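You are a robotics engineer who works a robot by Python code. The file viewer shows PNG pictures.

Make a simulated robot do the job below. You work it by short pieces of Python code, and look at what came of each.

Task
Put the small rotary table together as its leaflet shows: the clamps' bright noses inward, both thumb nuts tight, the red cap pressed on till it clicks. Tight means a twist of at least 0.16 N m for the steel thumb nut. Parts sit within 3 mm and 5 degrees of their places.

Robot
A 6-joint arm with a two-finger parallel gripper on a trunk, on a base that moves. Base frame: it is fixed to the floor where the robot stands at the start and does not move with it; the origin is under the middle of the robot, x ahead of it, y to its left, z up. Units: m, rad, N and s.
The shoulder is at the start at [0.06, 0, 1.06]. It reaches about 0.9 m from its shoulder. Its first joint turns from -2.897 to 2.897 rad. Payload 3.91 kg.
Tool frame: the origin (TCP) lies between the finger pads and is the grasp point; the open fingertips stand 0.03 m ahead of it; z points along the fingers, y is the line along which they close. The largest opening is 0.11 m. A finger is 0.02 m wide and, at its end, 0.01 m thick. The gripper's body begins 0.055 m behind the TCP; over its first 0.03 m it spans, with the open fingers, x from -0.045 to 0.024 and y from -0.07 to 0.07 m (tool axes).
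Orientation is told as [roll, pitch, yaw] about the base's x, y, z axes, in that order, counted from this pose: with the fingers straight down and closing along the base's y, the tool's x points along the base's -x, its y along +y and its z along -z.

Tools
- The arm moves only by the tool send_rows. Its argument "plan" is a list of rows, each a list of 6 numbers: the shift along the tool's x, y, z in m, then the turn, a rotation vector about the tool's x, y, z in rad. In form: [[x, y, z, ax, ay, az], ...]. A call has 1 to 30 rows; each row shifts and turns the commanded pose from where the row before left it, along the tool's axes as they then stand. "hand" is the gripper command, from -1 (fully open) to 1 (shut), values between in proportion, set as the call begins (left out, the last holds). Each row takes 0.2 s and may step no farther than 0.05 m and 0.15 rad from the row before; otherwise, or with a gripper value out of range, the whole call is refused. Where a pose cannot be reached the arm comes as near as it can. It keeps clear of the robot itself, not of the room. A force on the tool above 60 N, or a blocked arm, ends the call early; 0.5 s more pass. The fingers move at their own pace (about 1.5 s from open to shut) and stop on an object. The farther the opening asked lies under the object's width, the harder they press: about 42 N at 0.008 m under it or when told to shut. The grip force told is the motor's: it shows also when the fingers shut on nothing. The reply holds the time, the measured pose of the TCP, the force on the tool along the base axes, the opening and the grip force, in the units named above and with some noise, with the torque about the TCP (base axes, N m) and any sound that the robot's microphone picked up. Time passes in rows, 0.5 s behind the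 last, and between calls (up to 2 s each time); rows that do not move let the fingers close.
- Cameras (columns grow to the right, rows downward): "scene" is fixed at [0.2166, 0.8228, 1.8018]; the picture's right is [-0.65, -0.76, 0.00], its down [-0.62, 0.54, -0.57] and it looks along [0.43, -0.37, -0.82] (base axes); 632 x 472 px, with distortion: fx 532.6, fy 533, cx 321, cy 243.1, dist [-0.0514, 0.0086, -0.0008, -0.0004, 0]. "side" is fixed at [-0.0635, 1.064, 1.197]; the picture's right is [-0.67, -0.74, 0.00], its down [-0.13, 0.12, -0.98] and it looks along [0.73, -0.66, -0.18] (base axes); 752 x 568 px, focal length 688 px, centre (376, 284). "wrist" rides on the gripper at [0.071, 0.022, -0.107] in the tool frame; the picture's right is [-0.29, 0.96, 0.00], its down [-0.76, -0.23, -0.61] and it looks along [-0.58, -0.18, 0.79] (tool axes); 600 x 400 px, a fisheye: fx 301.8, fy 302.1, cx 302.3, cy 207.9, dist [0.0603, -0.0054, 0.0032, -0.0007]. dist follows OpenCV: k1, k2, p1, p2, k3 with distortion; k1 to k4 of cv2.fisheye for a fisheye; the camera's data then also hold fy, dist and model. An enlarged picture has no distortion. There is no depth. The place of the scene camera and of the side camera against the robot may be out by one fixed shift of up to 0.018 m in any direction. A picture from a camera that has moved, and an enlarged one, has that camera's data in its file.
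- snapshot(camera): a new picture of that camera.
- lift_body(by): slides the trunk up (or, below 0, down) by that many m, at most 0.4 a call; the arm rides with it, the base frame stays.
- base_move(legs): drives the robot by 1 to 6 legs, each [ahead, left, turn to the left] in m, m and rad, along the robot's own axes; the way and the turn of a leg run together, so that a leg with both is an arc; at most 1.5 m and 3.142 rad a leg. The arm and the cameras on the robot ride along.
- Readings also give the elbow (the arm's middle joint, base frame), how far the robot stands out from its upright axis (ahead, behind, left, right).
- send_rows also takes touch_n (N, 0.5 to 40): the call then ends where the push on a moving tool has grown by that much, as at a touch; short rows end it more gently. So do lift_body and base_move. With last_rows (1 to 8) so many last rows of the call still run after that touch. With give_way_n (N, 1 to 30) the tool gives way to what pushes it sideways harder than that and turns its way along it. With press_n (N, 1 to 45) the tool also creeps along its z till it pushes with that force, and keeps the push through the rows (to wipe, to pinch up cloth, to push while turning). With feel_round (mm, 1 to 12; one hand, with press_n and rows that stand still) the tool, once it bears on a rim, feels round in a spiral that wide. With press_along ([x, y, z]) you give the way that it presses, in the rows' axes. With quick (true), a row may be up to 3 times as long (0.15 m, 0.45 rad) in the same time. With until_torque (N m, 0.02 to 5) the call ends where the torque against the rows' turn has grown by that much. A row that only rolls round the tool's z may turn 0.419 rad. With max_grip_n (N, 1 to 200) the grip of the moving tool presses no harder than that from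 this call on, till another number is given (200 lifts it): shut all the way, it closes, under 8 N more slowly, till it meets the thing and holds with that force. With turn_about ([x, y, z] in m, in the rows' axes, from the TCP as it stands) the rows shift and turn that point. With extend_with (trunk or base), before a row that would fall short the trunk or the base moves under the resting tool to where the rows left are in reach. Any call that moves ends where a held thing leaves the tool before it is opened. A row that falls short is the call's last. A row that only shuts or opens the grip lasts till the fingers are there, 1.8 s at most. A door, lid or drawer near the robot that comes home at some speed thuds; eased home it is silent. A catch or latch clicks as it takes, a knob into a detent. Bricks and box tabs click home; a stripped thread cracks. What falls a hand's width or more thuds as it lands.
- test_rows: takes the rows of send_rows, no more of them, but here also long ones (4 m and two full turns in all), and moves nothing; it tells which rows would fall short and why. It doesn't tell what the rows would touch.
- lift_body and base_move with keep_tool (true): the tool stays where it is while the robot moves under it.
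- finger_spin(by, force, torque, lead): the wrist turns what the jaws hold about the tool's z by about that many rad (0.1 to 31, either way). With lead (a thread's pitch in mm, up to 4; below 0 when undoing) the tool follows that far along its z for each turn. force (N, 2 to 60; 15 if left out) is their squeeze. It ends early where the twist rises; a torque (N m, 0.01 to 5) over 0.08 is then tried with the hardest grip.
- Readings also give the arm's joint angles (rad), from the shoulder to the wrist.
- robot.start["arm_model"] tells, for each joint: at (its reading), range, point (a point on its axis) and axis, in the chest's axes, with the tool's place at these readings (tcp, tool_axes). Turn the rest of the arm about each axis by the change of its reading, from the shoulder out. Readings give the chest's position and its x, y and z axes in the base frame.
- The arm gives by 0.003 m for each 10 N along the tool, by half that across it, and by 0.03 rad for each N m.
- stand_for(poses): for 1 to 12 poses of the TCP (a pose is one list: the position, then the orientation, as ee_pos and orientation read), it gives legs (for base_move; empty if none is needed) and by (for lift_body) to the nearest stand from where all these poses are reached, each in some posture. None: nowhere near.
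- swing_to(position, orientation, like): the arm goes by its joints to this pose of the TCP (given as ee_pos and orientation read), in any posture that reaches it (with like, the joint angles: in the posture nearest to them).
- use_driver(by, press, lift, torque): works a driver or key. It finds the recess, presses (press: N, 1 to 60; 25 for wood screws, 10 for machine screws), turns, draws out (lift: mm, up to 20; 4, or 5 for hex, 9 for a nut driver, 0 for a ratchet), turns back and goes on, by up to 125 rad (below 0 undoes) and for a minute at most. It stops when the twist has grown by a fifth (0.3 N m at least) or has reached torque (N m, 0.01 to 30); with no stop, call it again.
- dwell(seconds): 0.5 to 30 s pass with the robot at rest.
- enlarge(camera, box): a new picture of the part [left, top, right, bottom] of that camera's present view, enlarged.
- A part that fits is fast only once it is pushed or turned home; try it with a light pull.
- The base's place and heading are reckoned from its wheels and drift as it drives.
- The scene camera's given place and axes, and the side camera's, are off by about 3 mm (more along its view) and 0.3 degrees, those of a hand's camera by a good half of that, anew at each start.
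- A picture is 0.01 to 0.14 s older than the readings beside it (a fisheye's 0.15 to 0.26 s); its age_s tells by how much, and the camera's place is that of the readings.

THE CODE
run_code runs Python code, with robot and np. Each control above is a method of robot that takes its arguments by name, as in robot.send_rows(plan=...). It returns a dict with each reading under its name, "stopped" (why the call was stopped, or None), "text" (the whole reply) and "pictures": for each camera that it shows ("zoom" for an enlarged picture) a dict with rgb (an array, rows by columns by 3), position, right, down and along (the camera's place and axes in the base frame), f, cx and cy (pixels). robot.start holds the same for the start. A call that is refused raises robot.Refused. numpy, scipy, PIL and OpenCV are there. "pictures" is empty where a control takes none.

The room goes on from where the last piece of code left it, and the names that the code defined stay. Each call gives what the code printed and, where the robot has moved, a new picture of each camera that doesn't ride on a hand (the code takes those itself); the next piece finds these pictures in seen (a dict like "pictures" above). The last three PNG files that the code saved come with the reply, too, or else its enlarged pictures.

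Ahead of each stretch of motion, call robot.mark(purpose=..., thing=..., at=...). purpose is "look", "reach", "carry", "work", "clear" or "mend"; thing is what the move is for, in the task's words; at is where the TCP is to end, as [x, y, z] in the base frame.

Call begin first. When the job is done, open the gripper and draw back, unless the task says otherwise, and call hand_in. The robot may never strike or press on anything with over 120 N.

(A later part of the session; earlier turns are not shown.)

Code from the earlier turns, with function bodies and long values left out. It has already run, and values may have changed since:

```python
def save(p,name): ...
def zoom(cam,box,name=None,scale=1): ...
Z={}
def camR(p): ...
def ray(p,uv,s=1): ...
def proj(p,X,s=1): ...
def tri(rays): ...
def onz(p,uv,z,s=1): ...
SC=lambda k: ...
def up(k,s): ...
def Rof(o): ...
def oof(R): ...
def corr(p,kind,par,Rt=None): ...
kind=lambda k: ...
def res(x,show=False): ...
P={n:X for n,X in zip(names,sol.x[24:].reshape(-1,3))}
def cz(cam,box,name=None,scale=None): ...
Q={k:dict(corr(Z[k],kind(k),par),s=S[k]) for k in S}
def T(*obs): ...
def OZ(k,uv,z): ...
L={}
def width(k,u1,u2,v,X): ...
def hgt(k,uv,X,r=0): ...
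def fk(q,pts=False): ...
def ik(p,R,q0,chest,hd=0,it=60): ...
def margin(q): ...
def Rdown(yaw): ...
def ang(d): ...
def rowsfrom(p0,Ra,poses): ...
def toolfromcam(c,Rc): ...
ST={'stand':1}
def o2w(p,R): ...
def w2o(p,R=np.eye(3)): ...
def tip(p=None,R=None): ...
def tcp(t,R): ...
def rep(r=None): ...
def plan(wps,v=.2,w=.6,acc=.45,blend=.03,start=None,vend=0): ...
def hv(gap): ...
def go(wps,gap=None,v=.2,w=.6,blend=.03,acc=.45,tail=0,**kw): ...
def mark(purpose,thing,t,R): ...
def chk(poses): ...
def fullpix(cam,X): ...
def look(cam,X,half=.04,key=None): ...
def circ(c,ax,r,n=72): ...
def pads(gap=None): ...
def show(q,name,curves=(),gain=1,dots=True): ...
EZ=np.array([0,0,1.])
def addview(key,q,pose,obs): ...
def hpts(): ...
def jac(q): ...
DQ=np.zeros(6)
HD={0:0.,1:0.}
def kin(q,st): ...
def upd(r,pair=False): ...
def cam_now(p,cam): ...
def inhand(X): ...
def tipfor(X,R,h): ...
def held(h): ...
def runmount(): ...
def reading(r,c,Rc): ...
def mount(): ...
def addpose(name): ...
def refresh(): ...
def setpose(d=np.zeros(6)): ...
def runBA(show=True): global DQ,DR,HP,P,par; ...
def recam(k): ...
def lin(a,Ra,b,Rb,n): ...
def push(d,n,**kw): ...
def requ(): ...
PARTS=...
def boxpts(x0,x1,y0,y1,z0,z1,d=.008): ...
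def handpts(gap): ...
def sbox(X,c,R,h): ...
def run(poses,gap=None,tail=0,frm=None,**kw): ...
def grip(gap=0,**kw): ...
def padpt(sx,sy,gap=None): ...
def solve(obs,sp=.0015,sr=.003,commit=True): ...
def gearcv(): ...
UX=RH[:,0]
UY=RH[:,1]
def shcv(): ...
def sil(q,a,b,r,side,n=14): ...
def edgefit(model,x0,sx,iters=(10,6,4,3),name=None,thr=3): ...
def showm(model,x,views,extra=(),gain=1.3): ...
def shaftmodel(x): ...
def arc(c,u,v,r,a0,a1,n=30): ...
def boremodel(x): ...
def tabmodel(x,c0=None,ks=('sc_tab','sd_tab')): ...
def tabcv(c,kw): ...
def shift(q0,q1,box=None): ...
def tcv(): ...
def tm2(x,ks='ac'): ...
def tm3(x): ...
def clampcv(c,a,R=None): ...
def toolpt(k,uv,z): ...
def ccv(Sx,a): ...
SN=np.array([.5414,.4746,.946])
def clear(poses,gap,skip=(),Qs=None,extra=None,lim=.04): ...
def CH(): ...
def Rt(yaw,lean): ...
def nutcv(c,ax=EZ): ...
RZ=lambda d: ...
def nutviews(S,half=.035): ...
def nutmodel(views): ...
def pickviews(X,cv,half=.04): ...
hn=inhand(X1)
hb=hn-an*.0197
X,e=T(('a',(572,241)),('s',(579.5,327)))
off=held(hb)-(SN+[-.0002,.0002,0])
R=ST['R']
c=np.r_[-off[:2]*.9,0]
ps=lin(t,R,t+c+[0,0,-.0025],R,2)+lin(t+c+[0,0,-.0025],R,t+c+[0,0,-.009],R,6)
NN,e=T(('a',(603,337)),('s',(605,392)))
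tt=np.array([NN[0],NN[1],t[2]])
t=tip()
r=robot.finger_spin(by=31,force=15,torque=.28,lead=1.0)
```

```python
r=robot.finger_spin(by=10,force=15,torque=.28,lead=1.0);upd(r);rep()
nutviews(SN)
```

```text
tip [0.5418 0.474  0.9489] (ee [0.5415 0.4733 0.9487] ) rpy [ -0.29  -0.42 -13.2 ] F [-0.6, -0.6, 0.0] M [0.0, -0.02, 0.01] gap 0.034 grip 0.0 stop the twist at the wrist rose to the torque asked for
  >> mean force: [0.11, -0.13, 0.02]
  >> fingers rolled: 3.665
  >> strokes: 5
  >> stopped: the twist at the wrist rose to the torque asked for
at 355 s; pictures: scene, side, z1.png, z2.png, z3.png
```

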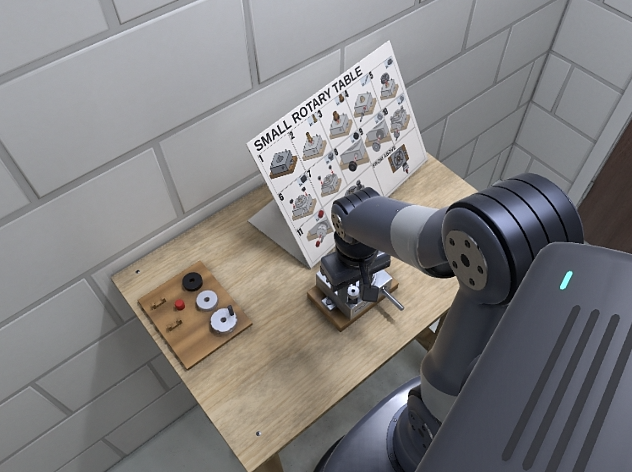

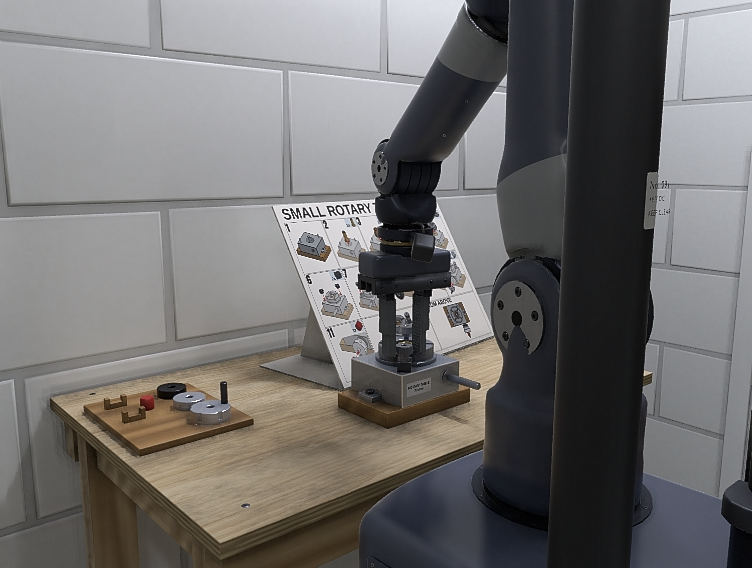

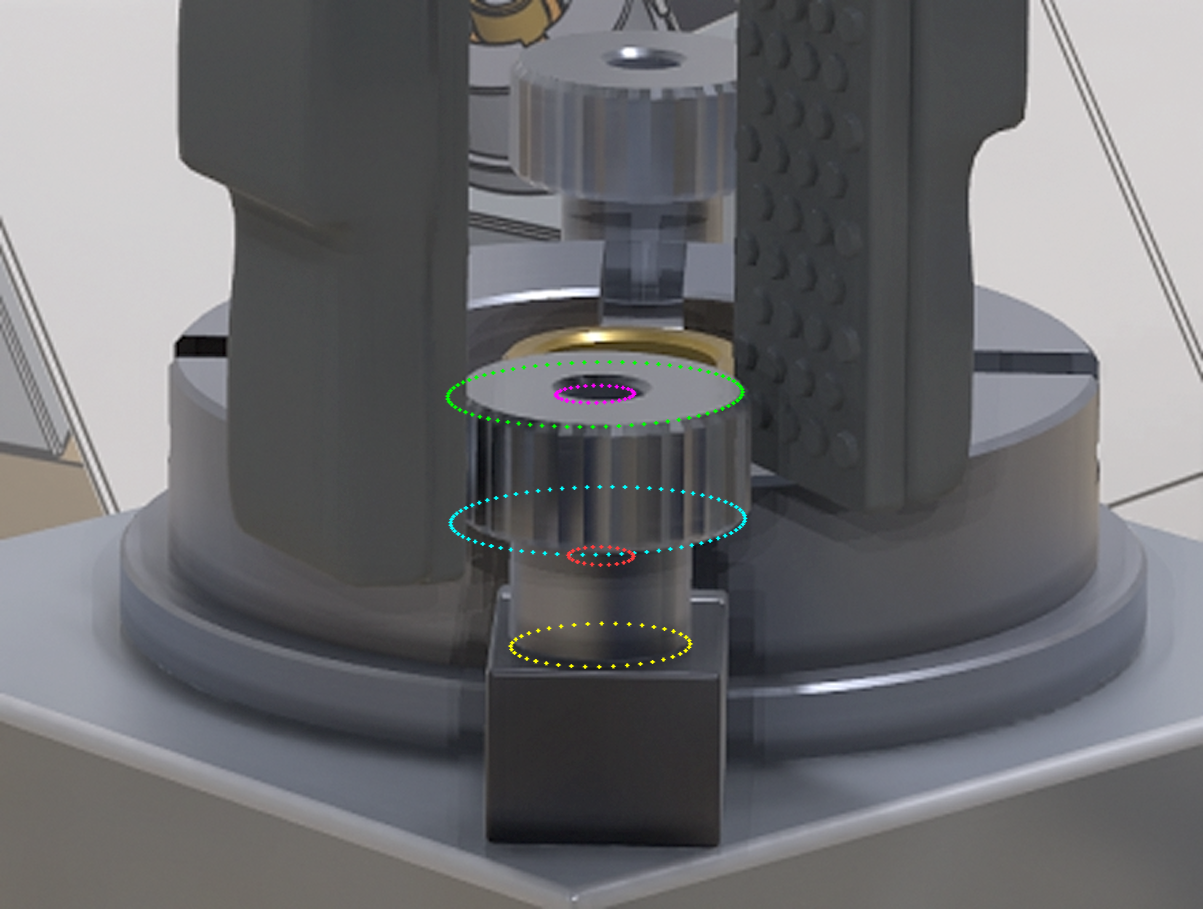

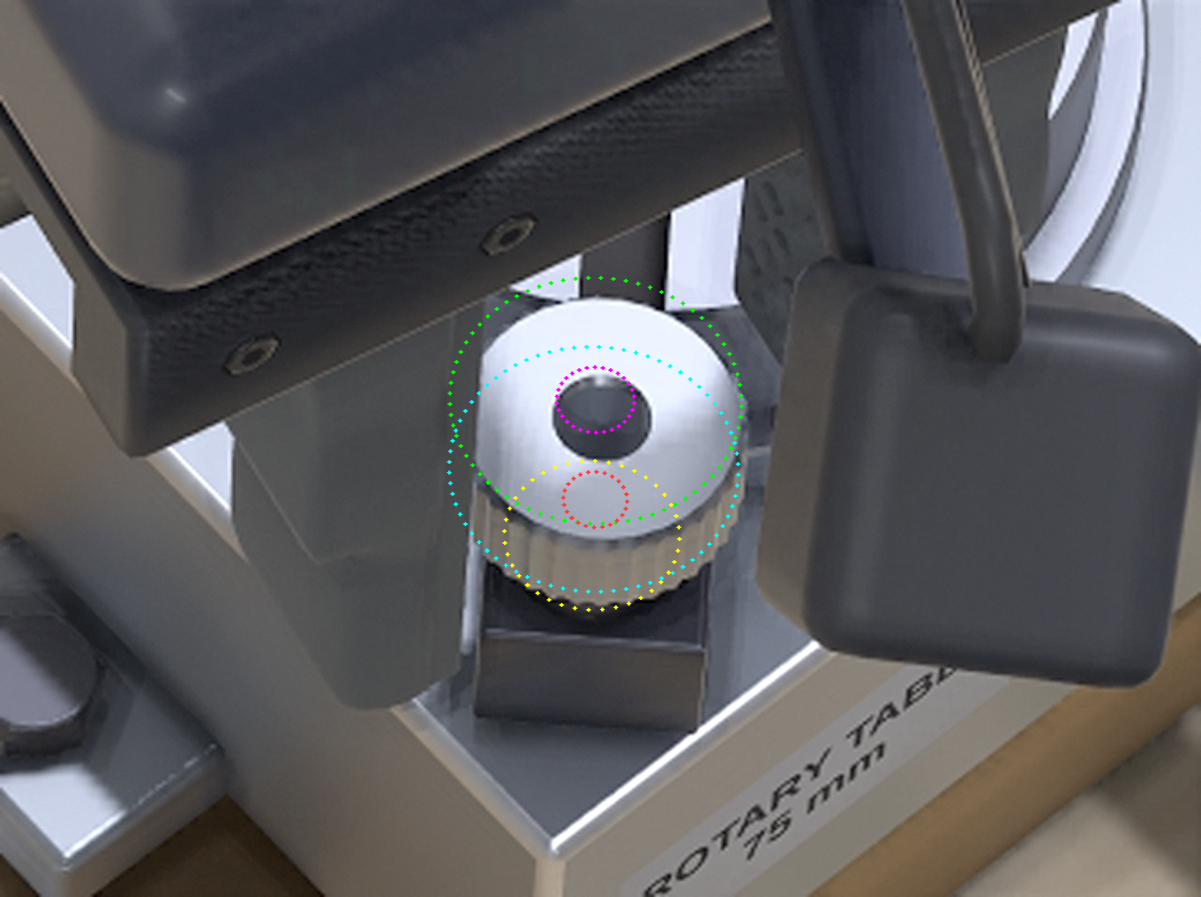

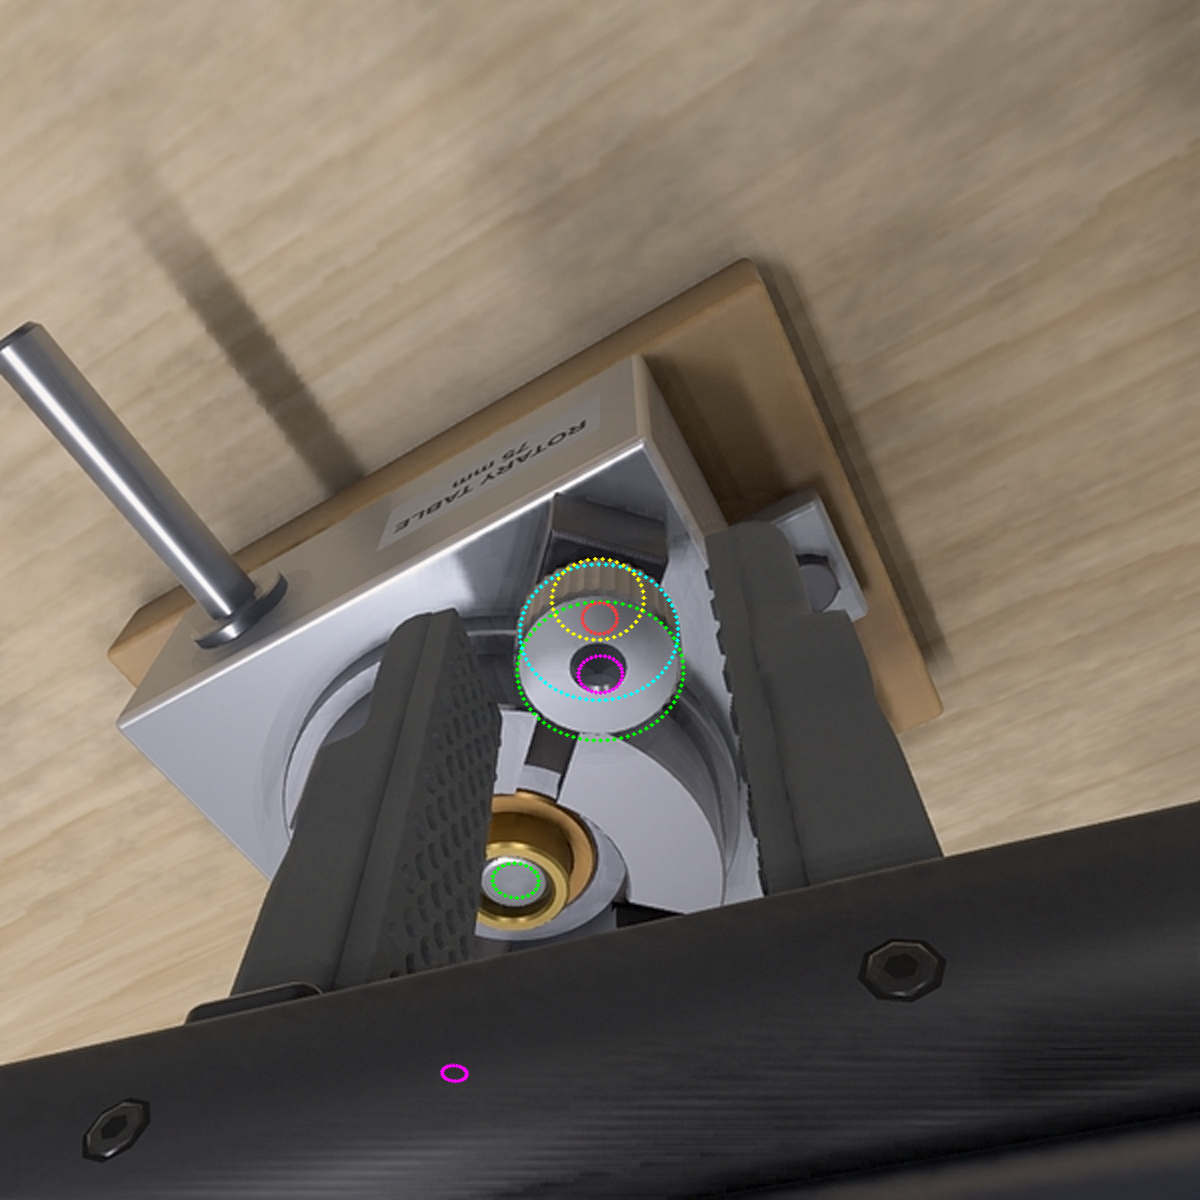

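```python
Xn,e=T(('a',(601,388)),('s',(602,418)));print(Xn,e)
PARTS['nutN']=(Xn.copy(),.0114);PARTS.pop('stud_n',None)
print(robot.start['arm_model'])
print(DR,HD,DQ,PARTS,L)
```

```text
[0.5412 0.4749 0.9594] [0.03 0.03]
{'at': [-0.78261, 0.1302, 0.0, 1.46712, 0.0, 1.54427, 0.78243], 'range': [[-2.86234, 2.86234], [-1.46608, 2.05949], [0.0, 0.0], [0.03491, 2.6529], [-2.86234, 2.86234], [-2.00713, 2.00713], [-3.00197, 3.00197]], 'point': [[0.0599, -0.0008, -0.1655], [0.0599, -0.0009, 0.0002], [0.0699, 0.009, 0.1085], [0.0722, 0.0111, 0.365], [0.1479, 0.0864, 0.3322], [0.3098, 0.2474, 0.3263], [0.3098, 0.2475, 0.2563]], 'axis': [[0.0001, 0.0009, -1.0], [-0.7052, 0.7091, 0.0005], [0.0, 0.0, 0.0], [-0.7052, 0.7091, 0.0005], [0.7088, 0.7049, -0.026], [-0.7052, 0.7091, 0.0004], [0.0001, 0.0007, -1.0]], 'slides': [False, False, False, False, False, False, False], 'tcp': [0.3099, 0.2476, 0.1213], 'tool_axes': [[-1.0, -0.0001, -0.0001], [-0.0001, 1.0, 0.0007], [0.0001, 0.0007, -1.0]]}
[[ 0.      0.      0.    ]
 [-0.0023 -0.0006 -0.0029]] {0: 0.0, 1: 0.0} [ 0.0005 -0.0002  0.0024  0.0013  0.0008 -0.0018] {'black': (array([0.8023, 0.6707, 0.8816]), 0.02), 'dial': (array([0.7459, 0.6726, 0.8824]), 0.021), 'wheel': (array([0.6861, 0.6738, 0.8855]), 0.025), 'handle': (array([0.6856, 0.6544, 0.9132]), 0.0045), 'cap': (array([0.7733, 0.7189, 0.8855]), 0.009), 'shaft': (array([0.4809, 0.4091, 0.9128]), 0.008), 'table': (array([0.5786, 0.4357, 0.9472]), 0.038), 'flange': (array([0.5786, 0.4357, 0.931 ]), 0.042), 'clampN': (array([0.5414, 0.4742, 0.939 ]), 0.012), 'clampF': (array([0.616 , 0.3971, 0.939 ]), 0.012), 'nutF': (array([0.6156, 0.3975, 0.9594]), 0.0114), 'nutN': (array([0.5412, 0.4749, 0.9594]), 0.0114)} {'tl': array([0.823 , 0.483 , 1.1233]), 'tr': array([0.8751, 0.0692, 1.1235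]), 'br': array([0.7263, 0.0513, 0.8657]), 'bl': array([0.6758, 0.4639, 0.8644])}
at 355 s; pictures: none, as the robot has not moved
```

```python
print(list(Z.keys()));print(list(Q.keys()))
s=look('scene',(P['dial']+P['cap'])/2,.085,'tr_s');show(s,'z1.png',gain=1.3)
a=look('side',P['dial'],.06,'tr_a');show(a,'z2.png',gain=1.3)
```

```text
['sc_tray', 'sd_tray', 'sc_house', 'sc_tab', 'sd_house', 'sc_small', 'sd_small', 'sd_tab', 'sd_grip', 'sc_grip', 'w0_tab', 'w0_tray', 'w0_fl', 'w0_fr', 'sc_s1', 'sd_s1', 'sc_s2', 'sd_s2', 'w0_s2', 'w1_house', 'w1_tray', 'w1_sl', 'sd_grip1', 'sc_grip1', 'sd_2', 'w2_a', 'w2_b', 'w3_a', 'sd_3', 'sc_3', 'w4_a']
['sc_tray', 'sd_tray', 'sc_house', 'sc_tab', 'sd_house', 'sc_small', 'sd_small', 'sd_tab', 'sd_grip', 'sc_grip', 'w0_tab', 'w0_tray', 'w0_fl', 'w0_fr', 'sc_s1', 'sd_s1', 'sc_s2', 'sd_s2', 'w0_s2', 'sd_hand', 'sc_leaf', 'sd_leaf', 'w0_legs', 'w0_legs2', 'sd_legs', 'sc_shaft', 'sd_shaft', 'sc_gear', 'sc_wall', 'sd_wall', 'a', 'b', 'c', 'd', 'e', 'b2', 'a0', 'b0', 'c0', 'cA', 'sA', 'a2', 's', 's0']
at 355 s; pictures: z1.png, z2.png
```

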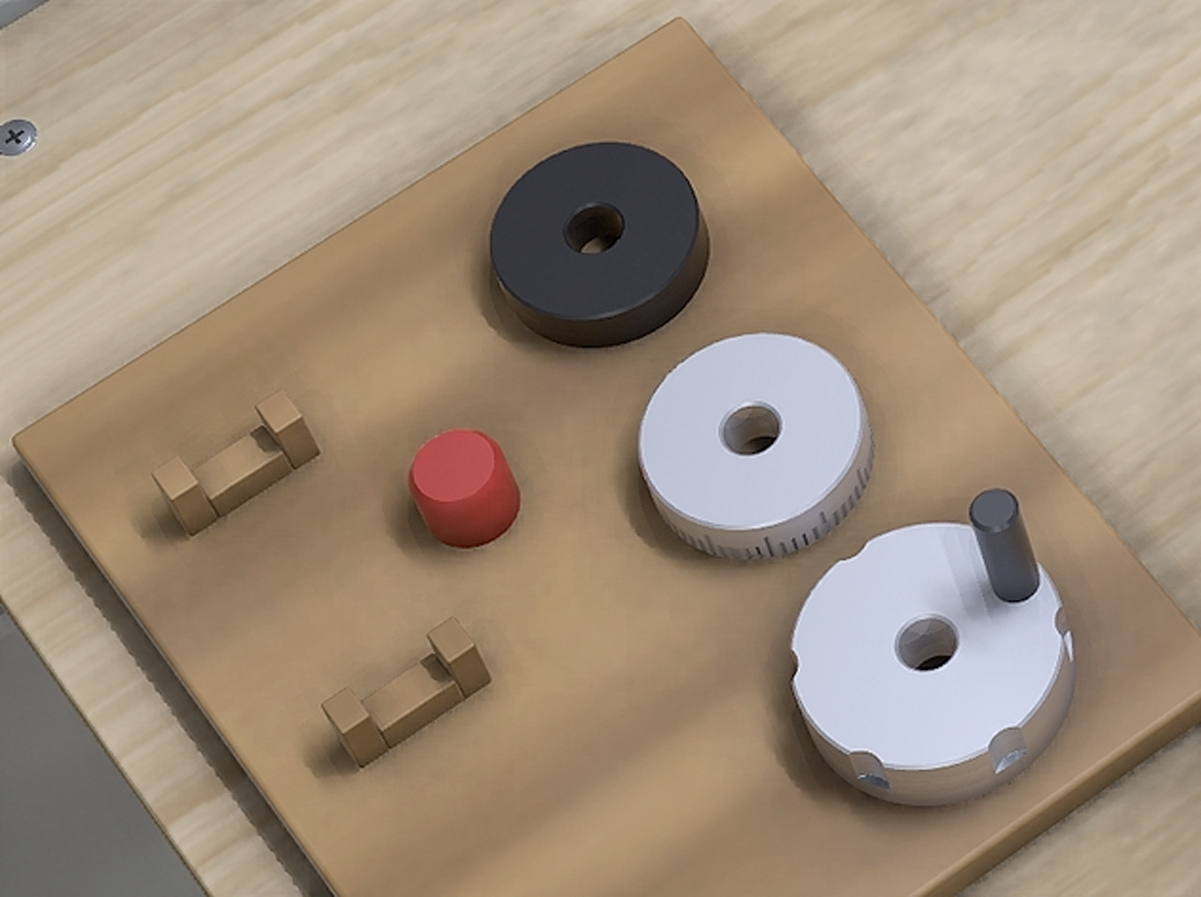

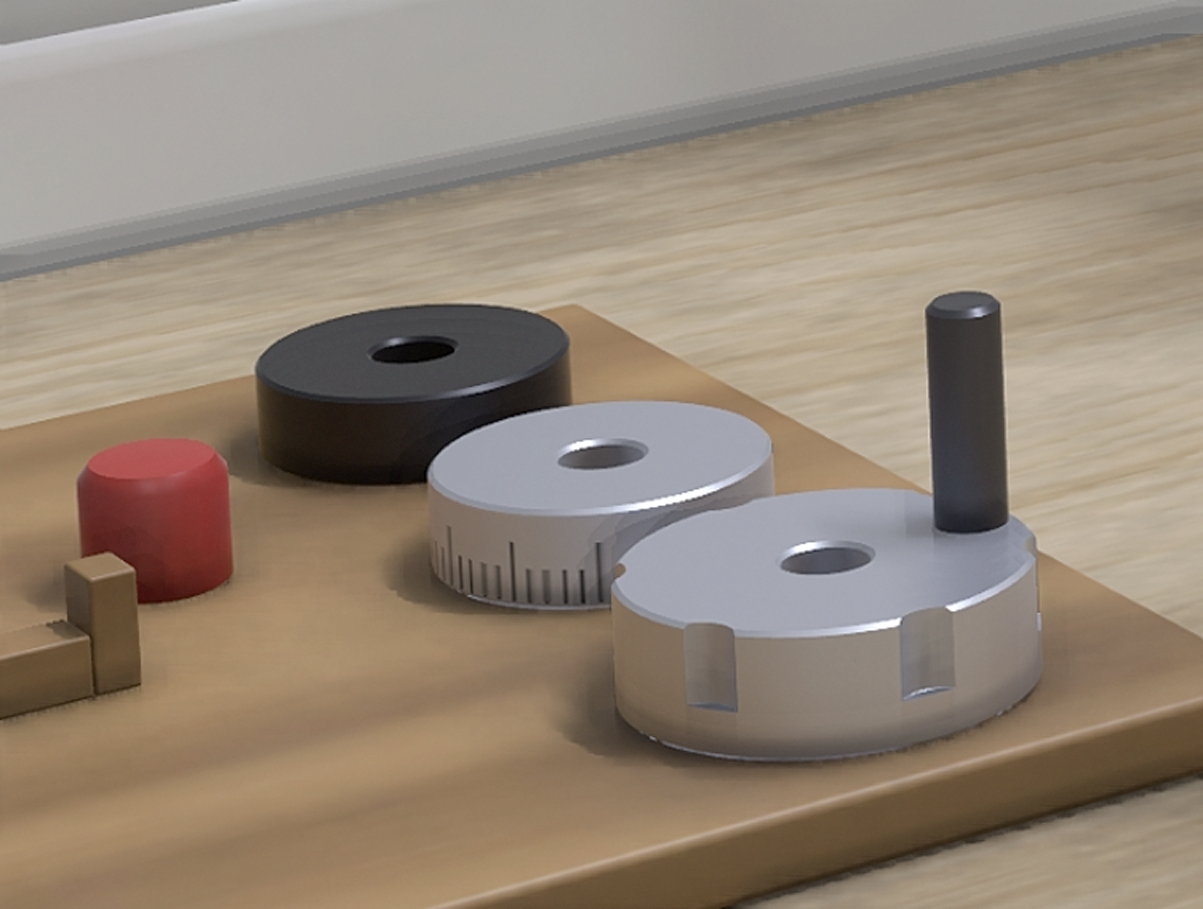

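```python
X,e=T(('tr_s',(451,637)),('tr_a',(100,565)));print(X,e)
for i,uv in enumerate([(280,412),(171,477),(451,637),(346,707)]):
    PARTS['cr%d'%i]=(OZ('tr_s',uv,X[2]),.0045);print(PARTS['cr%d'%i])
for n,s_,a_ in (('black',(595,227),(414,349)),('dial',(750,428),(602,454)),('wheel',(927,643),(827,557)),('cap',(453,465),(153,459)),('handle',(993,509),(963,301))):
    X,e=T(('tr_s',s_),('tr_a',a_));print(n,X,e,P[n])
AL=27.
def Rda(d,u,al=None):
    al=np.radians(AL if al is None else al);d=np.array(d,float);u=np.array(u,float);u=u-d*(u@d);u/=np.linalg.norm(u)
    z=d*np.cos(al)-u*np.sin(al);x=-u*np.cos(al)-d*np.sin(al);return np.c_[x,np.cross(z,x),z]
def Rpick(psi,al=None): return Rda(-EZ,[np.cos(np.radians(psi)),np.sin(np.radians(psi)),0],al)
Rpl=Rda(UX,EZ)
send=P['bore']-UX*.0552
def qpath(wps,q0,base,hd=0,v=.2,w=.7):
    ps=plan(wps[1:],v,w,start=wps[0]);q=np.array(q0);out=[]
    for p,R in [(tcp(*wps[0]),wps[0][1])]+ps:
        q,e=ik(p,R,q,np.r_[base,1.06],hd);out.append(np.r_[q,e,margin(q)])
    return np.array(out)
for base in ((0.02,.62),(0.0,.6),(0.03,.66)):
  for psi in (150,135,90,-135):
    Rk=Rpick(psi);tk=P['black']-EZ*.006
    q0=[-.1,1.0,0,.8,0,1.2,-np.radians(psi)]
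    Qs=qpath([(tk,Rk),(tk+[0,0,.05],Rk),(send+[-.03,.02,.04],Rpl),(send+[-.01,0,0],Rpl),(P['bore'],Rpl)],q0,base)
    print(base,psi,len(Qs),'err',Qs[:,7].max().round(4),'marg',Qs[:,8].min().round(2),'dq',np.abs(np.diff(Qs[:,:7],axis=0)).max(0).round(2),'\n   pick',Qs[0,:7].round(2),'end',Qs[-1,:7].round(2),'min|q6|',np.abs(Qs[:,5]).min().round(2))
```

```text
[0.7443 0.7383 0.8843] [0.05 0.05]
(array([0.8051, 0.7373, 0.8843]), 0.0045)
(array([0.8065, 0.7598, 0.8843]), 0.0045)
(array([0.7443, 0.7382, 0.8843]), 0.0045)
(array([0.7447, 0.76  , 0.8843]), 0.0045)
black [0.8025 0.6705 0.8815] [0.03 0.03] [0.8023 0.6707 0.8816]
dial [0.7458 0.6726 0.8825] [0.12 0.12] [0.7459 0.6726 0.8824]
wheel [0.6858 0.6738 0.8857] [0.09 0.09] [0.6861 0.6738 0.8855]
cap [0.7737 0.7189 0.8853] [0.18 0.18] [0.7733 0.7189 0.8855]
handle [0.6856 0.6545 0.9135] [0.08 0.08] [0.6856 0.6544 0.9132]
(0.02, 0.62) 150 27 err 0.0 marg -0.03 dq [0.08 0.13 0.   0.13 0.27 0.09 0.18] 
   pick [-0.16  1.2   0.    0.68 -0.37  0.91 -2.27] end [ 0.72  0.77  0.    2.03  2.28  0.86 -2.86] min|q6| 0.35
(0.02, 0.62) 135 26 err 0.0 marg 0.06 dq [0.08 0.14 0.   0.16 0.34 0.11 0.26] 
   pick [-0.19  1.28  0.    0.53 -0.44  1.1  -2.01] end [ 0.72  0.77  0.    2.03  2.28  0.86 -2.86] min|q6| 0.32
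(0.02, 0.62) 90 22 err 0.0404 marg -2.64 dq [0.12 0.15 0.   0.34 0.11 0.14 0.12] 
   pick [-0.22  1.73  0.   -0.4  -0.46  1.88 -1.48] end [ 0.72  2.82  0.   -2.38  0.62  1.69 -0.28] min|q6| 1.69
(0.02, 0.62) -135 26 err 0.0 marg -1.26 dq [0.13 0.14 0.   0.13 2.23 0.13 2.08] 
   pick [0.04 1.23 0.   0.62 0.41 0.99 2.14] end [ 0.72  0.77  0.    2.03 -4.    0.86  3.42] min|q6| 0.04
(0.0, 0.6) 150 27 err 0.0 marg -0.05 dq [0.07 0.13 0.   0.15 0.3  0.1  0.21] 
   pick [-0.19  1.29  0.    0.51 -0.36  1.01 -2.29] end [ 0.63  0.78  0.    2.02  2.38  0.83 -2.88] min|q6| 0.33
(0.0, 0.6) 135 26 err 0.0 marg 0.04 dq [0.07 0.14 0.   0.2  0.37 0.12 0.28] 
   pick [-0.22  1.39  0.    0.3  -0.42  1.22 -2.04] end [ 0.63  0.78  0.    2.02  2.38  0.83 -2.88] min|q6| 0.29
(0.0, 0.6) 90 22 err 0.0647 marg -2.64 dq [0.11 0.21 0.   0.47 0.09 0.18 0.12] 
   pick [-0.24  1.73  0.   -0.4  -0.44  1.89 -1.45] end [ 0.63  2.82  0.   -2.37  0.54  1.66 -0.25] min|q6| 1.66
(0.0, 0.6) -135 26 err 0.0 marg -1.13 dq [0.13 0.14 0.   0.15 1.16 0.13 1.02] 
   pick [0.01 1.31 0.   0.46 0.38 1.05 2.21] end [ 0.63  0.78  0.    2.02 -3.9   0.83  3.4 ] min|q6| 0.06
(0.03, 0.66) 150 27 err 0.0 marg 0.03 dq [0.08 0.13 0.   0.11 0.23 0.08 0.14] 
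   pick [-0.1   1.16  0.    0.78 -0.37  0.84 -2.32] end [ 0.83  0.79  0.    1.97  2.13  0.86 -2.78] min|q6| 0.41
(0.03, 0.66) 135 26 err 0.0 marg 0.14 dq [0.08 0.13 0.   0.14 0.27 0.09 0.19] 
   pick [-0.14  1.22  0.    0.66 -0.44  1.01 -2.03] end [ 0.83  0.79  0.    1.97  2.13  0.86 -2.78] min|q6| 0.38
(0.03, 0.66) 90 22 err 0.0227 marg -2.56 dq [0.12 0.19 0.   0.44 0.12 0.17 0.13] 
   pick [-0.16  1.73  0.   -0.4  -0.47  1.86 -1.53] end [ 0.83  2.79  0.   -2.31  0.71  1.69 -0.34] min|q6| 1.69
(0.03, 0.66) -135 26 err 0.0 marg 0.16 dq [0.12 0.14 0.   0.13 1.76 0.13 1.92] 
   pick [0.1  1.21 0.   0.67 0.43 0.99 2.07] end [ 0.83  0.79  0.    1.97  2.13  0.86 -2.78] min|q6| 0.07
at 355 s; pictures: none, as the robot has not moved
```

```python
def Rplace(phi,al=None): return Rda(UX,EZ*np.cos(np.radians(phi))+UY*np.sin(np.radians(phi)),al)
for base in ((0.06,.65),(0.03,.65),(0.0,.65),(0.03,.68),(0.06,.68)):
  for phi in (0,10,20):
    R=Rplace(phi);o=[]
    for x in (send+[-.03,0,0],send,P['bore']):
        q,e=ik(tcp(x,R),R,[.8,.8,0,2,2.2,.86,-2.8],np.r_[base,1.06]);o.append(q[[0,1,3,4,5,6]].round(2))
    print(base,phi,*o)
  o=[]
  for n,psi in (('dial',135),('wheel',100),('cap',135)):
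    R=Rpick(psi);q,e=ik(tcp(P[n]-EZ*.006,R),R,[-.1,1.0,0,.8,0,1.2,-np.radians(psi)],np.r_[base,1.06]);o.append(q[[0,1,3,4,5,6]].round(2))
  print('   picks',*o)
```

```text
(0.06, 0.65) 0 [ 1.13  0.74  2.2   1.93  1.02 -2.93] [ 1.03  0.74  2.16  2.01  0.98 -2.9 ] [ 0.88  0.77  2.06  2.12  0.91 -2.84]
(0.06, 0.65) 10 [ 1.1   0.74  2.25  2.08  1.03 -3.19] [ 0.99  0.74  2.2   2.17  0.99 -3.16] [ 0.84  0.76  2.1   2.28  0.91 -3.1 ]
(0.06, 0.65) 20 [ 1.06  0.76  2.29  2.24  1.07 -3.45] [ 0.95  0.76  2.25  2.33  1.03 -3.42] [ 0.79  0.77  2.13  2.46  0.94 -3.37]
   picks [-0.18  0.99  1.13 -0.54  0.82 -1.85] [-0.23  0.99  1.11 -0.53  1.13 -1.26] [-0.25  1.07  0.94 -0.51  0.94 -1.84]
(0.03, 0.65) 0 [ 1.03  0.74  2.16  2.01  0.98 -2.9 ] [ 0.94  0.76  2.11  2.07  0.95 -2.87] [ 0.81  0.78  1.99  2.16  0.87 -2.8 ]
(0.03, 0.65) 10 [ 0.99  0.74  2.2   2.17  0.99 -3.16] [ 0.9   0.75  2.15  2.24  0.95 -3.13] [ 0.77  0.78  2.03  2.33  0.86 -3.07]
(0.03, 0.65) 20 [ 0.95  0.76  2.25  2.33  1.03 -3.42] [ 0.86  0.76  2.19  2.41  0.99 -3.39] [ 0.72  0.79  2.07  2.51  0.89 -3.34]
   picks [-0.17  1.06  0.98 -0.5   0.88 -1.91] [-0.22  1.06  0.96 -0.51  1.19 -1.31] [-0.23  1.16  0.77 -0.48  1.01 -1.91]
(0.0, 0.65) 0 [ 0.94  0.76  2.11  2.07  0.95 -2.87] [ 0.86  0.77  2.05  2.13  0.9  -2.83] [ 0.75  0.8   1.92  2.2   0.82 -2.77]
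(0.0, 0.65) 10 [ 0.9   0.75  2.15  2.24  0.95 -3.13] [ 0.82  0.76  2.09  2.3   0.9  -3.1 ] [ 0.7   0.8   1.96  2.37  0.81 -3.04]
(0.0, 0.65) 20 [ 0.86  0.76  2.19  2.41  0.99 -3.39] [ 0.78  0.77  2.13  2.47  0.93 -3.37] [ 0.66  0.8   1.99  2.55  0.83 -3.32]
   picks [-0.16  1.14  0.81 -0.47  0.95 -1.97] [-0.21  1.14  0.8  -0.5   1.26 -1.37] [-0.22  1.25  0.57 -0.45  1.1  -1.97]
(0.03, 0.68) 0 [ 1.08  0.76  2.08  1.91  0.97 -2.82] [ 1.    0.77  2.03  1.98  0.94 -2.79] [ 0.87  0.81  1.92  2.06  0.86 -2.73]
(0.03, 0.68) 10 [ 1.05  0.76  2.13  2.07  0.97 -3.08] [ 0.96  0.77  2.08  2.14  0.93 -3.06] [ 0.83  0.8   1.96  2.23  0.84 -3.  ]
(0.03, 0.68) 20 [ 1.02  0.77  2.17  2.23  1.   -3.35] [ 0.93  0.78  2.12  2.3   0.95 -3.33] [ 0.79  0.8   2.    2.4   0.86 -3.28]
   picks [-0.12  1.05  1.   -0.5   0.85 -1.95] [-0.17  1.05  0.99 -0.52  1.15 -1.35] [-0.19  1.14  0.81 -0.47  0.97 -1.94]
(0.06, 0.68) 0 [ 1.17  0.75  2.12  1.84  1.01 -2.85] [ 1.08  0.76  2.08  1.91  0.97 -2.82] [ 0.94  0.79  1.98  2.02  0.9  -2.76]
(0.06, 0.68) 10 [ 1.15  0.75  2.17  1.99  1.   -3.11] [ 1.05  0.76  2.13  2.07  0.97 -3.08] [ 0.9   0.78  2.03  2.18  0.89 -3.03]
(0.06, 0.68) 20 [ 1.12  0.76  2.21  2.14  1.03 -3.38] [ 1.02  0.77  2.17  2.23  1.   -3.35] [ 0.86  0.79  2.07  2.35  0.91 -3.3 ]
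   picks [-0.12  0.98  1.15 -0.53  0.79 -1.89] [-0.18  0.98  1.14 -0.54  1.09 -1.3 ] [-0.2   1.06  0.98 -0.5   0.9  -1.88]
at 355 s; pictures: none, as the robot has not moved
```

```python
P['black']=np.array([0.8025,0.6705,0.8815]);P['dial']=np.array([0.7458,0.6726,0.8825]);P['wheel']=np.array([0.6858,0.6738,0.8857]);P['cap']=np.array([0.7737,0.7189,0.8853]);P['handle']=np.array([0.6856,0.6545,0.9135])
ztr=.8688
def graspTip(c,R,xo=-.006,corner=.0028):
    h=corner+(.01+xo)*np.sin(np.radians(AL))
    return np.r_[c[:2],ztr+h]-R[:,0]*xo
for psi in (135,150,160,170):
    R=Rpick(psi);g=graspTip(P['black'],R);print(psi,g);clear([(tcp(g,R),R)],.05)
Rg=Rpick(155);tg=graspTip(P['black'],Rg);pre=tg+[0,0,.009];t0=tip();R=ST['R']
wps=[(t0+[0,0,.025],R),(np.array([.60,.53,.99]),RZ(35)@R),(np.array([.75,.655,.955]),Rpick(130,20)),(pre+[-.004,0.002,.025],Rg),(pre,Rg)]
ps=plan(wps,v=.2,w=.7,blend=.03)
clear(ps,.05)
rows=rowsfrom(ST['p'],ST['R'],ps);print(np.linalg.norm(np.array(rows)[:,3:],axis=1).max(),np.linalg.norm(np.array(rows)[:,:3],axis=1).max());print(chk(ps)[:,:7].round(2))
```

```text
135 [0.8063 0.6667 0.8761]
rows 1 ik err 0.0 margin 1.18 max dq 0 q end [-0.41  0.88  0.    1.34 -0.61  0.83 -1.55]
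{'tray': (2.8, 0), 'black': (5.0, 0), 'dial': (10.3, 0), 'bench': (11.7, 0), 'cr0': (26.8, 0), 'cap': (31.0, 0)}
150 [0.8071 0.6678 0.8761]
rows 1 ik err 0.0 margin 1.22 max dq 0 q end [-0.38  0.84  0.    1.44 -0.62  0.66 -1.78]
{'tray': (2.8, 0), 'black': (4.9, 0), 'bench': (11.7, 0), 'dial': (16.3, 0), 'cr0': (20.7, 0), 'cap': (24.9, 0), 'handle': (38.2, 0)}
160 [0.8075 0.6687 0.8761]
rows 1 ik err 0.0 margin 1.03 max dq 0 q end [-0.36  0.81  0.    1.49 -0.59  0.55 -1.97]
{'tray': (2.8, 0), 'black': (4.9, 0), 'bench': (11.7, 0), 'cap': (19.9, 0), 'dial': (20.0, 0), 'cr0': (20.4, 0), 'handle': (35.1, 0)}
170 [0.8078 0.6696 0.8761]
rows 1 ik err 0.0 margin -1.06 max dq 0 q end [-0.32  0.79  0.    1.52 -0.52  0.45  4.06]
{'tray': (2.8, 0), 'black': (4.8, 0), 'bench': (11.7, 0), 'cap': (13.7, 0), 'cr0': (23.6, 0), 'dial': (24.4, 0), 'handle': (39.2, 0)}
rows 25 ik err 0.0 margin 0.61 max dq 0.11 q end [-0.37  0.81  0.    1.46 -0.6   0.62 -1.89]
{'black': (4.9, 24), 'table': (10.4, 0), 'tray': (11.8, 24), 'nutN': (12.9, 0), 'bench': (20.7, 24), 'clampN': (22.4, 0), 'dial': (23.9, 24), 'cr0': (25.3, 24), 'flange': (26.6, 0), 'cap': (26.9, 24), 'housing': (32.8, 0)}
0.1363859388262922 0.02320296376824634
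rows 25 ik err 0.0 margin 0.61 max dq 0.11 q end [-0.37  0.81  0.    1.46 -0.6   0.62 -1.89]
[[ 0.23  0.19  0.    2.04 -0.01  0.9   0.  ]
 [ 0.21  0.16  0.    2.   -0.01  0.97 -0.03]
 [ 0.16  0.18  0.    1.97 -0.01  0.98 -0.12]
 [ 0.11  0.2   0.    1.93 -0.    1.   -0.21]
 [ 0.07  0.22  0.    1.89 -0.    1.02 -0.31]
 [ 0.03  0.25  0.    1.85 -0.01  1.03 -0.4 ]
 [-0.01  0.28  0.    1.82 -0.03  1.04 -0.48]
 [-0.06  0.31  0.    1.79 -0.07  1.05 -0.55]
 [-0.1   0.35  0.    1.75 -0.1   1.05 -0.63]
 [-0.14  0.38  0.    1.72 -0.13  1.05 -0.71]
 [-0.17  0.41  0.    1.69 -0.16  1.05 -0.79]
 [-0.2   0.44  0.    1.66 -0.19  1.05 -0.88]
 [-0.24  0.47  0.    1.63 -0.23  1.05 -0.96]
 [-0.26  0.49  0.    1.6  -0.25  1.05 -1.06]
 [-0.29  0.52  0.    1.58 -0.28  1.04 -1.15]
 [-0.31  0.55  0.    1.55 -0.31  1.03 -1.25]
 [-0.33  0.57  0.    1.52 -0.34  1.02 -1.35]
 [-0.35  0.6   0.    1.5  -0.36  1.01 -1.45]
 [-0.37  0.62  0.    1.48 -0.38  1.   -1.55]
 [-0.38  0.64  0.    1.45 -0.41  0.97 -1.66]
 [-0.39  0.67  0.    1.46 -0.45  0.89 -1.74]
 [-0.39  0.7   0.    1.46 -0.5   0.8  -1.82]
 [-0.38  0.74  0.    1.46 -0.54  0.7  -1.9 ]
 [-0.37  0.79  0.    1.46 -0.58  0.64 -1.9 ]
 [-0.37  0.81  0.    1.46 -0.6   0.62 -1.89]]
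at 355 s; pictures: none, as the robot has not moved
```

```python
Rg=Rpick(150);tg=graspTip(P['black'],Rg);pre=tg+[0,0,.009];t0=tip();R=ST['R']
wps=[(t0+[0,0,.025],R),(np.array([.60,.53,.99]),RZ(35)@R),(np.array([.75,.655,.955]),Rpick(127,20)),(pre+[-.004,0.002,.025],Rg),(pre,Rg)]
ps=plan(wps,v=.2,w=.7,blend=.03)
clear(ps,.05)
mark('reach','black disc',tg,Rg)
ST['loc']=np.zeros(6)
run(ps,gap=.051,tail=3)
DIM={'black':(.01965,.0127),'dial':(.02075,.0137),'wheel':(.0246,.0169),'cap':(.00885,.0165)}
def disccv(n,c,ax=EZ):
    r,t=DIM[n];ax=np.array(ax);return [circ(c,ax,r),circ(c,ax,.0057,36),circ(c-ax*t,ax,r)]
pickviews(P['black'],disccv('black',P['black']),.045);print(inhand(P['black']))
```

```text
rows 24 ik err 0.0 margin 0.61 max dq 0.11 q end [-0.38  0.82  0.    1.43 -0.61  0.68 -1.8 ]
{'black': (5.0, 23), 'table': (10.7, 0), 'tray': (11.8, 23), 'nutN': (12.9, 0), 'bench': (20.7, 23), 'dial': (22.0, 23), 'clampN': (22.6, 0), 'cr0': (25.8, 23), 'flange': (26.8, 0), 'cap': (29.0, 23), 'housing': (33.1, 0)}
miss mm [-1.7  1.6  2.4] deg [-0.02 -0.09 -0.08]
tip [0.8055 0.6694 0.8876] (ee [0.8048 0.6692 0.8873] ) rpy [ -0.02  27.05 149.94] F [0.3, 0.2, -0.5] M [-0.03, 0.01, 0.01] gap 0.0509 grip 0.1 stop None
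  >> mean force: [-0.12, 0.07, -0.05]
  >> joints allow a turn about the tool's z of: [4.712, -1.222]
[-0.0056  0.0005  0.034 ]
at 362 s; pictures: scene, side, z1.png, z2.png, z3.png
```

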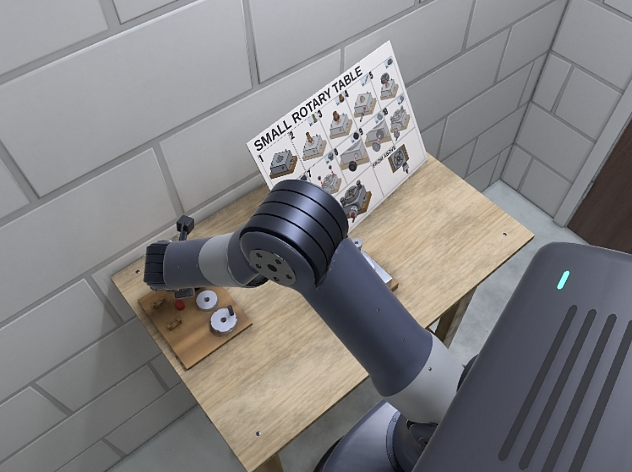

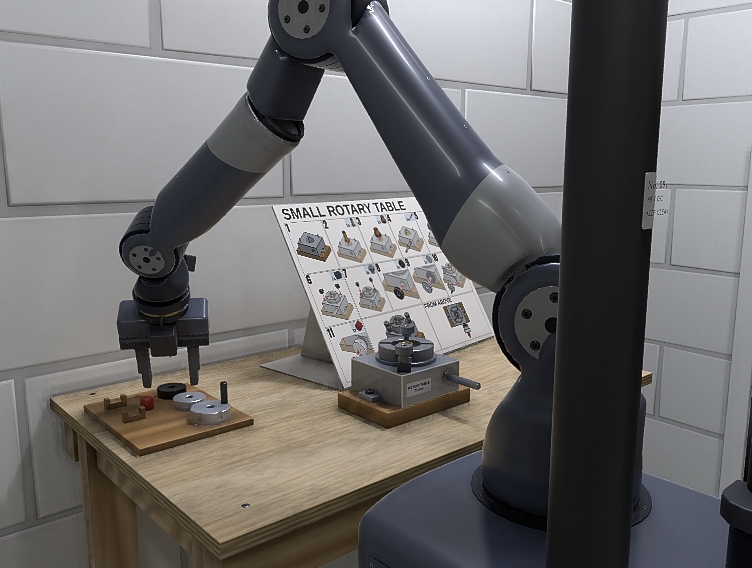

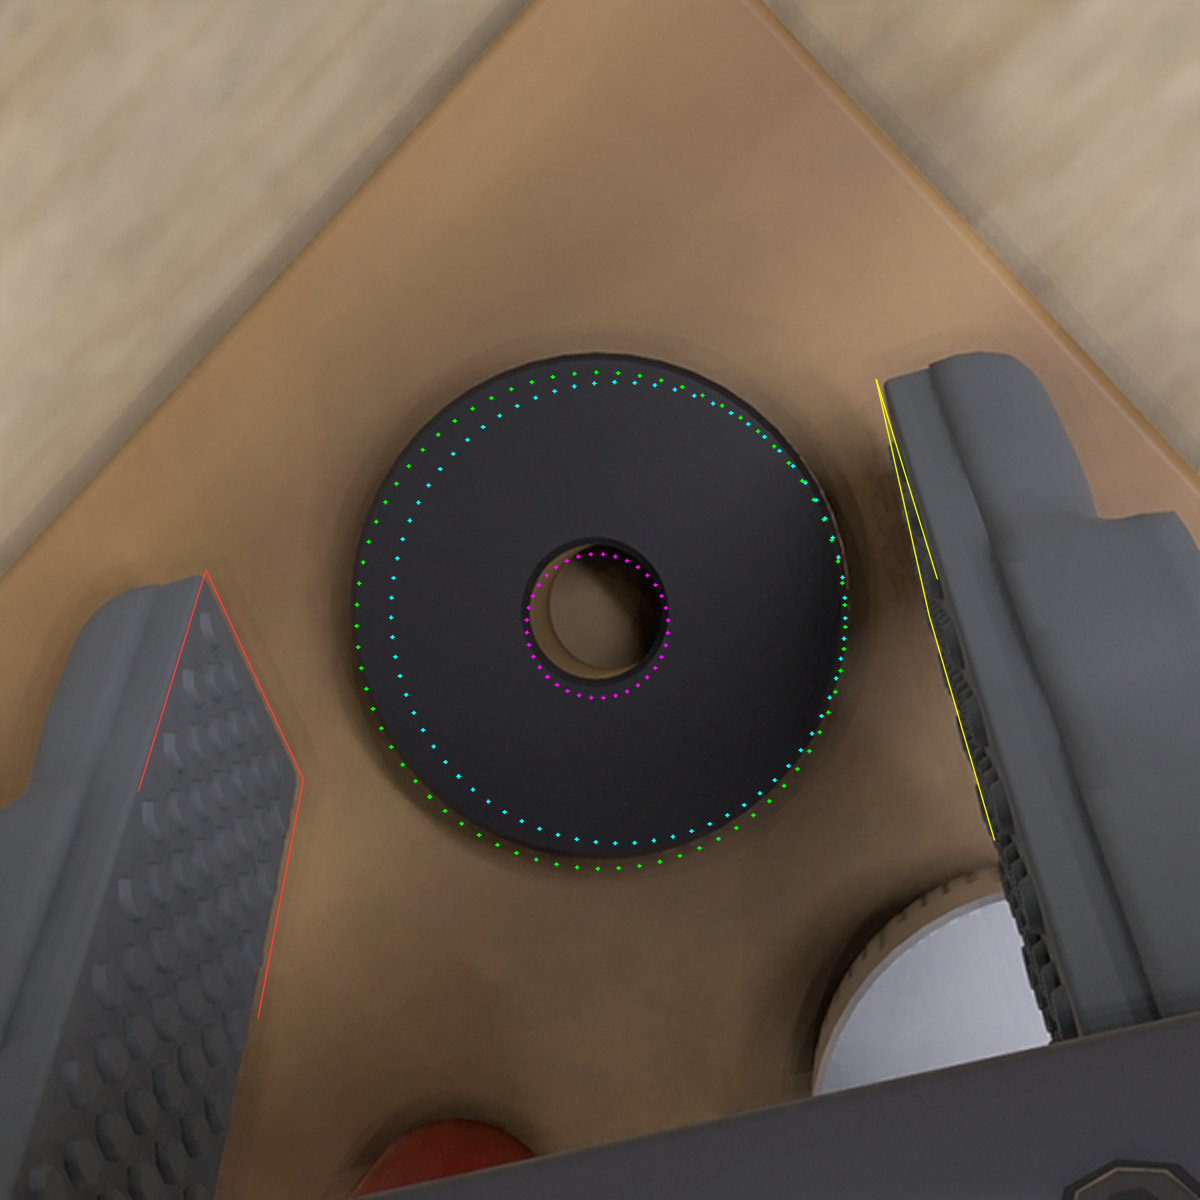

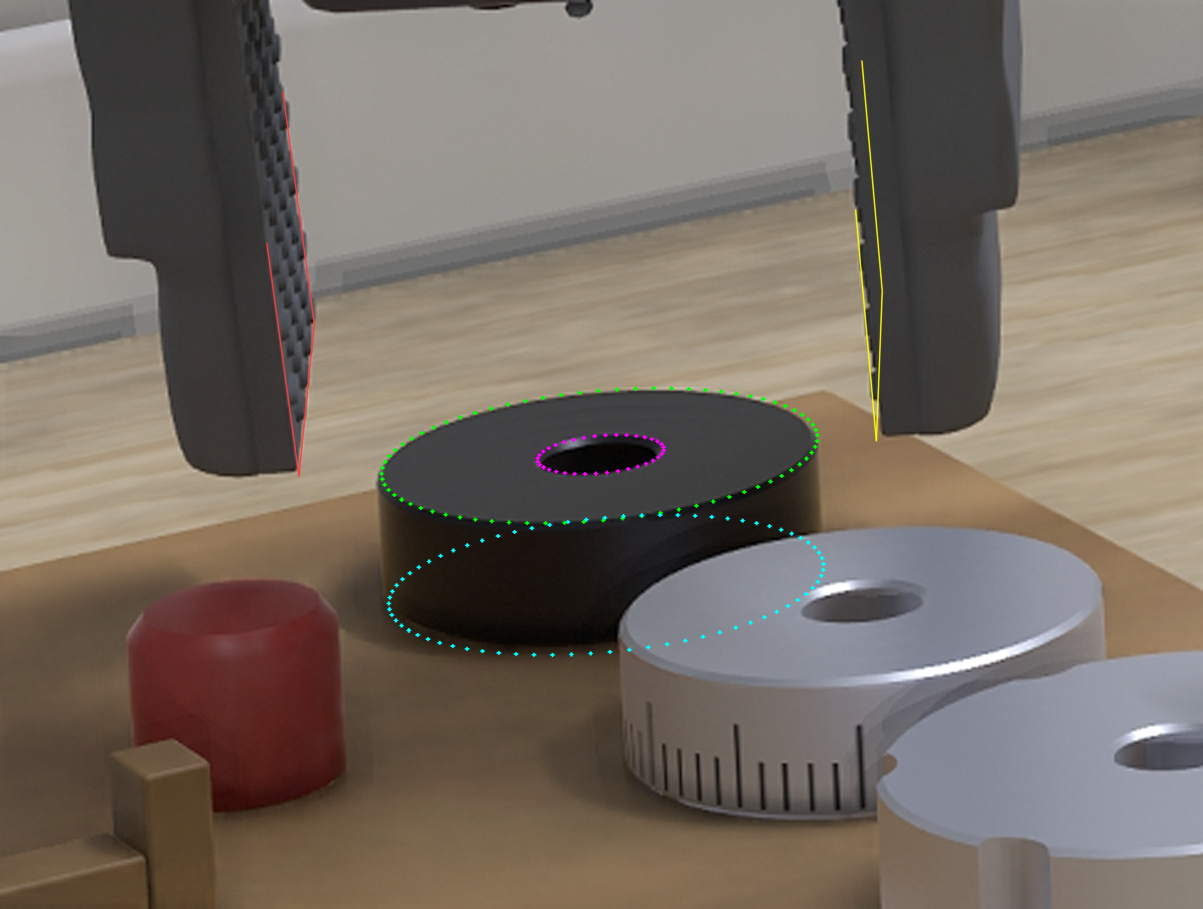

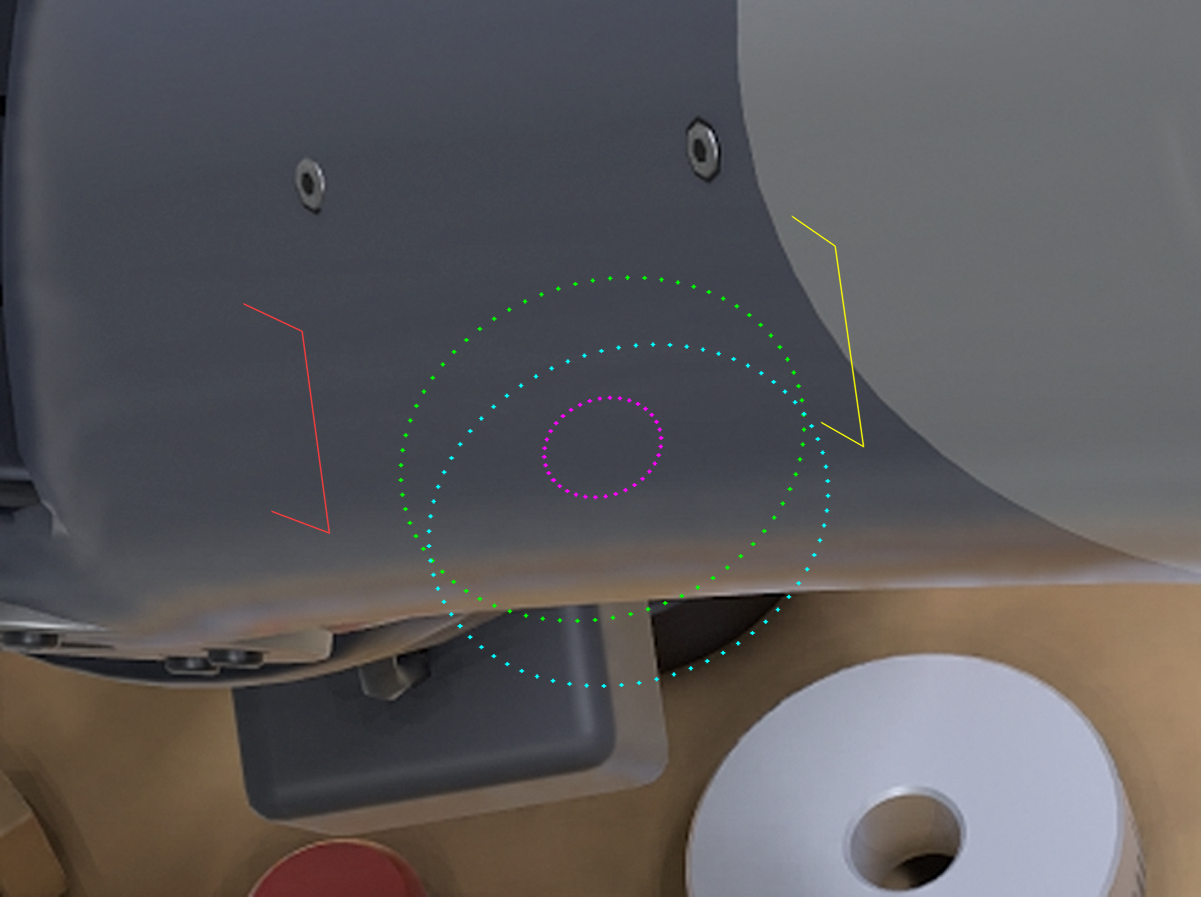

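```python
solve([('b','W',P['black'],(596,612)),('a','H',padpt(-1,1),(298,471),3),('a','H',padpt(-1,-1),(881,436),3)])
ztr=.8697;DIM={'black':(.0199,.0118),'dial':(.0209,.0128),'wheel':(.0246,.016),'cap':(.00885,.0156)}
tg=graspTip(P['black'],Rg);print(tg-tip())
go([(tg,Rg)],v=.04,acc=.12,tail=3,gap=.047)
pickviews(P['black'],disccv('black',P['black']),.045);print(inhand(P['black']))
```

```text
d mm/mrad [-0.8  0.7  0.1  1.6 -0.7 -0.7] res [   0.     0.1  191.6   -9.4 -195.5   13.7] sd [0.2 0.3 1.5 3.6 3.1 3.1]
tip [0.8047 0.6701 0.8877] rpy [ -0.13  27.04 149.86] loc [-0.8  0.7  0.1  1.7 -0.1 -0.1]
[ 0.0025 -0.0023 -0.0106]
miss mm [ 1.8 -2.9  0.7] deg [-0.07 -0.03 -0.07]
tip [0.8083 0.6659 0.8775] (ee [0.8088 0.6654 0.8777] ) rpy [  0.02  27.02 149.98] F [0.2, 0.2, -1.1] M [0.03, 0.03, -0.02] gap 0.0471 grip 0.1 stop None
  >> mean force: [0.1, -0.27, 0.22]
  >> joints allow a turn about the tool's z of: [4.712, -1.222]
[-0.0047 -0.001   0.0231]
at 363 s; pictures: scene, side, z1.png, z2.png, z3.png
```

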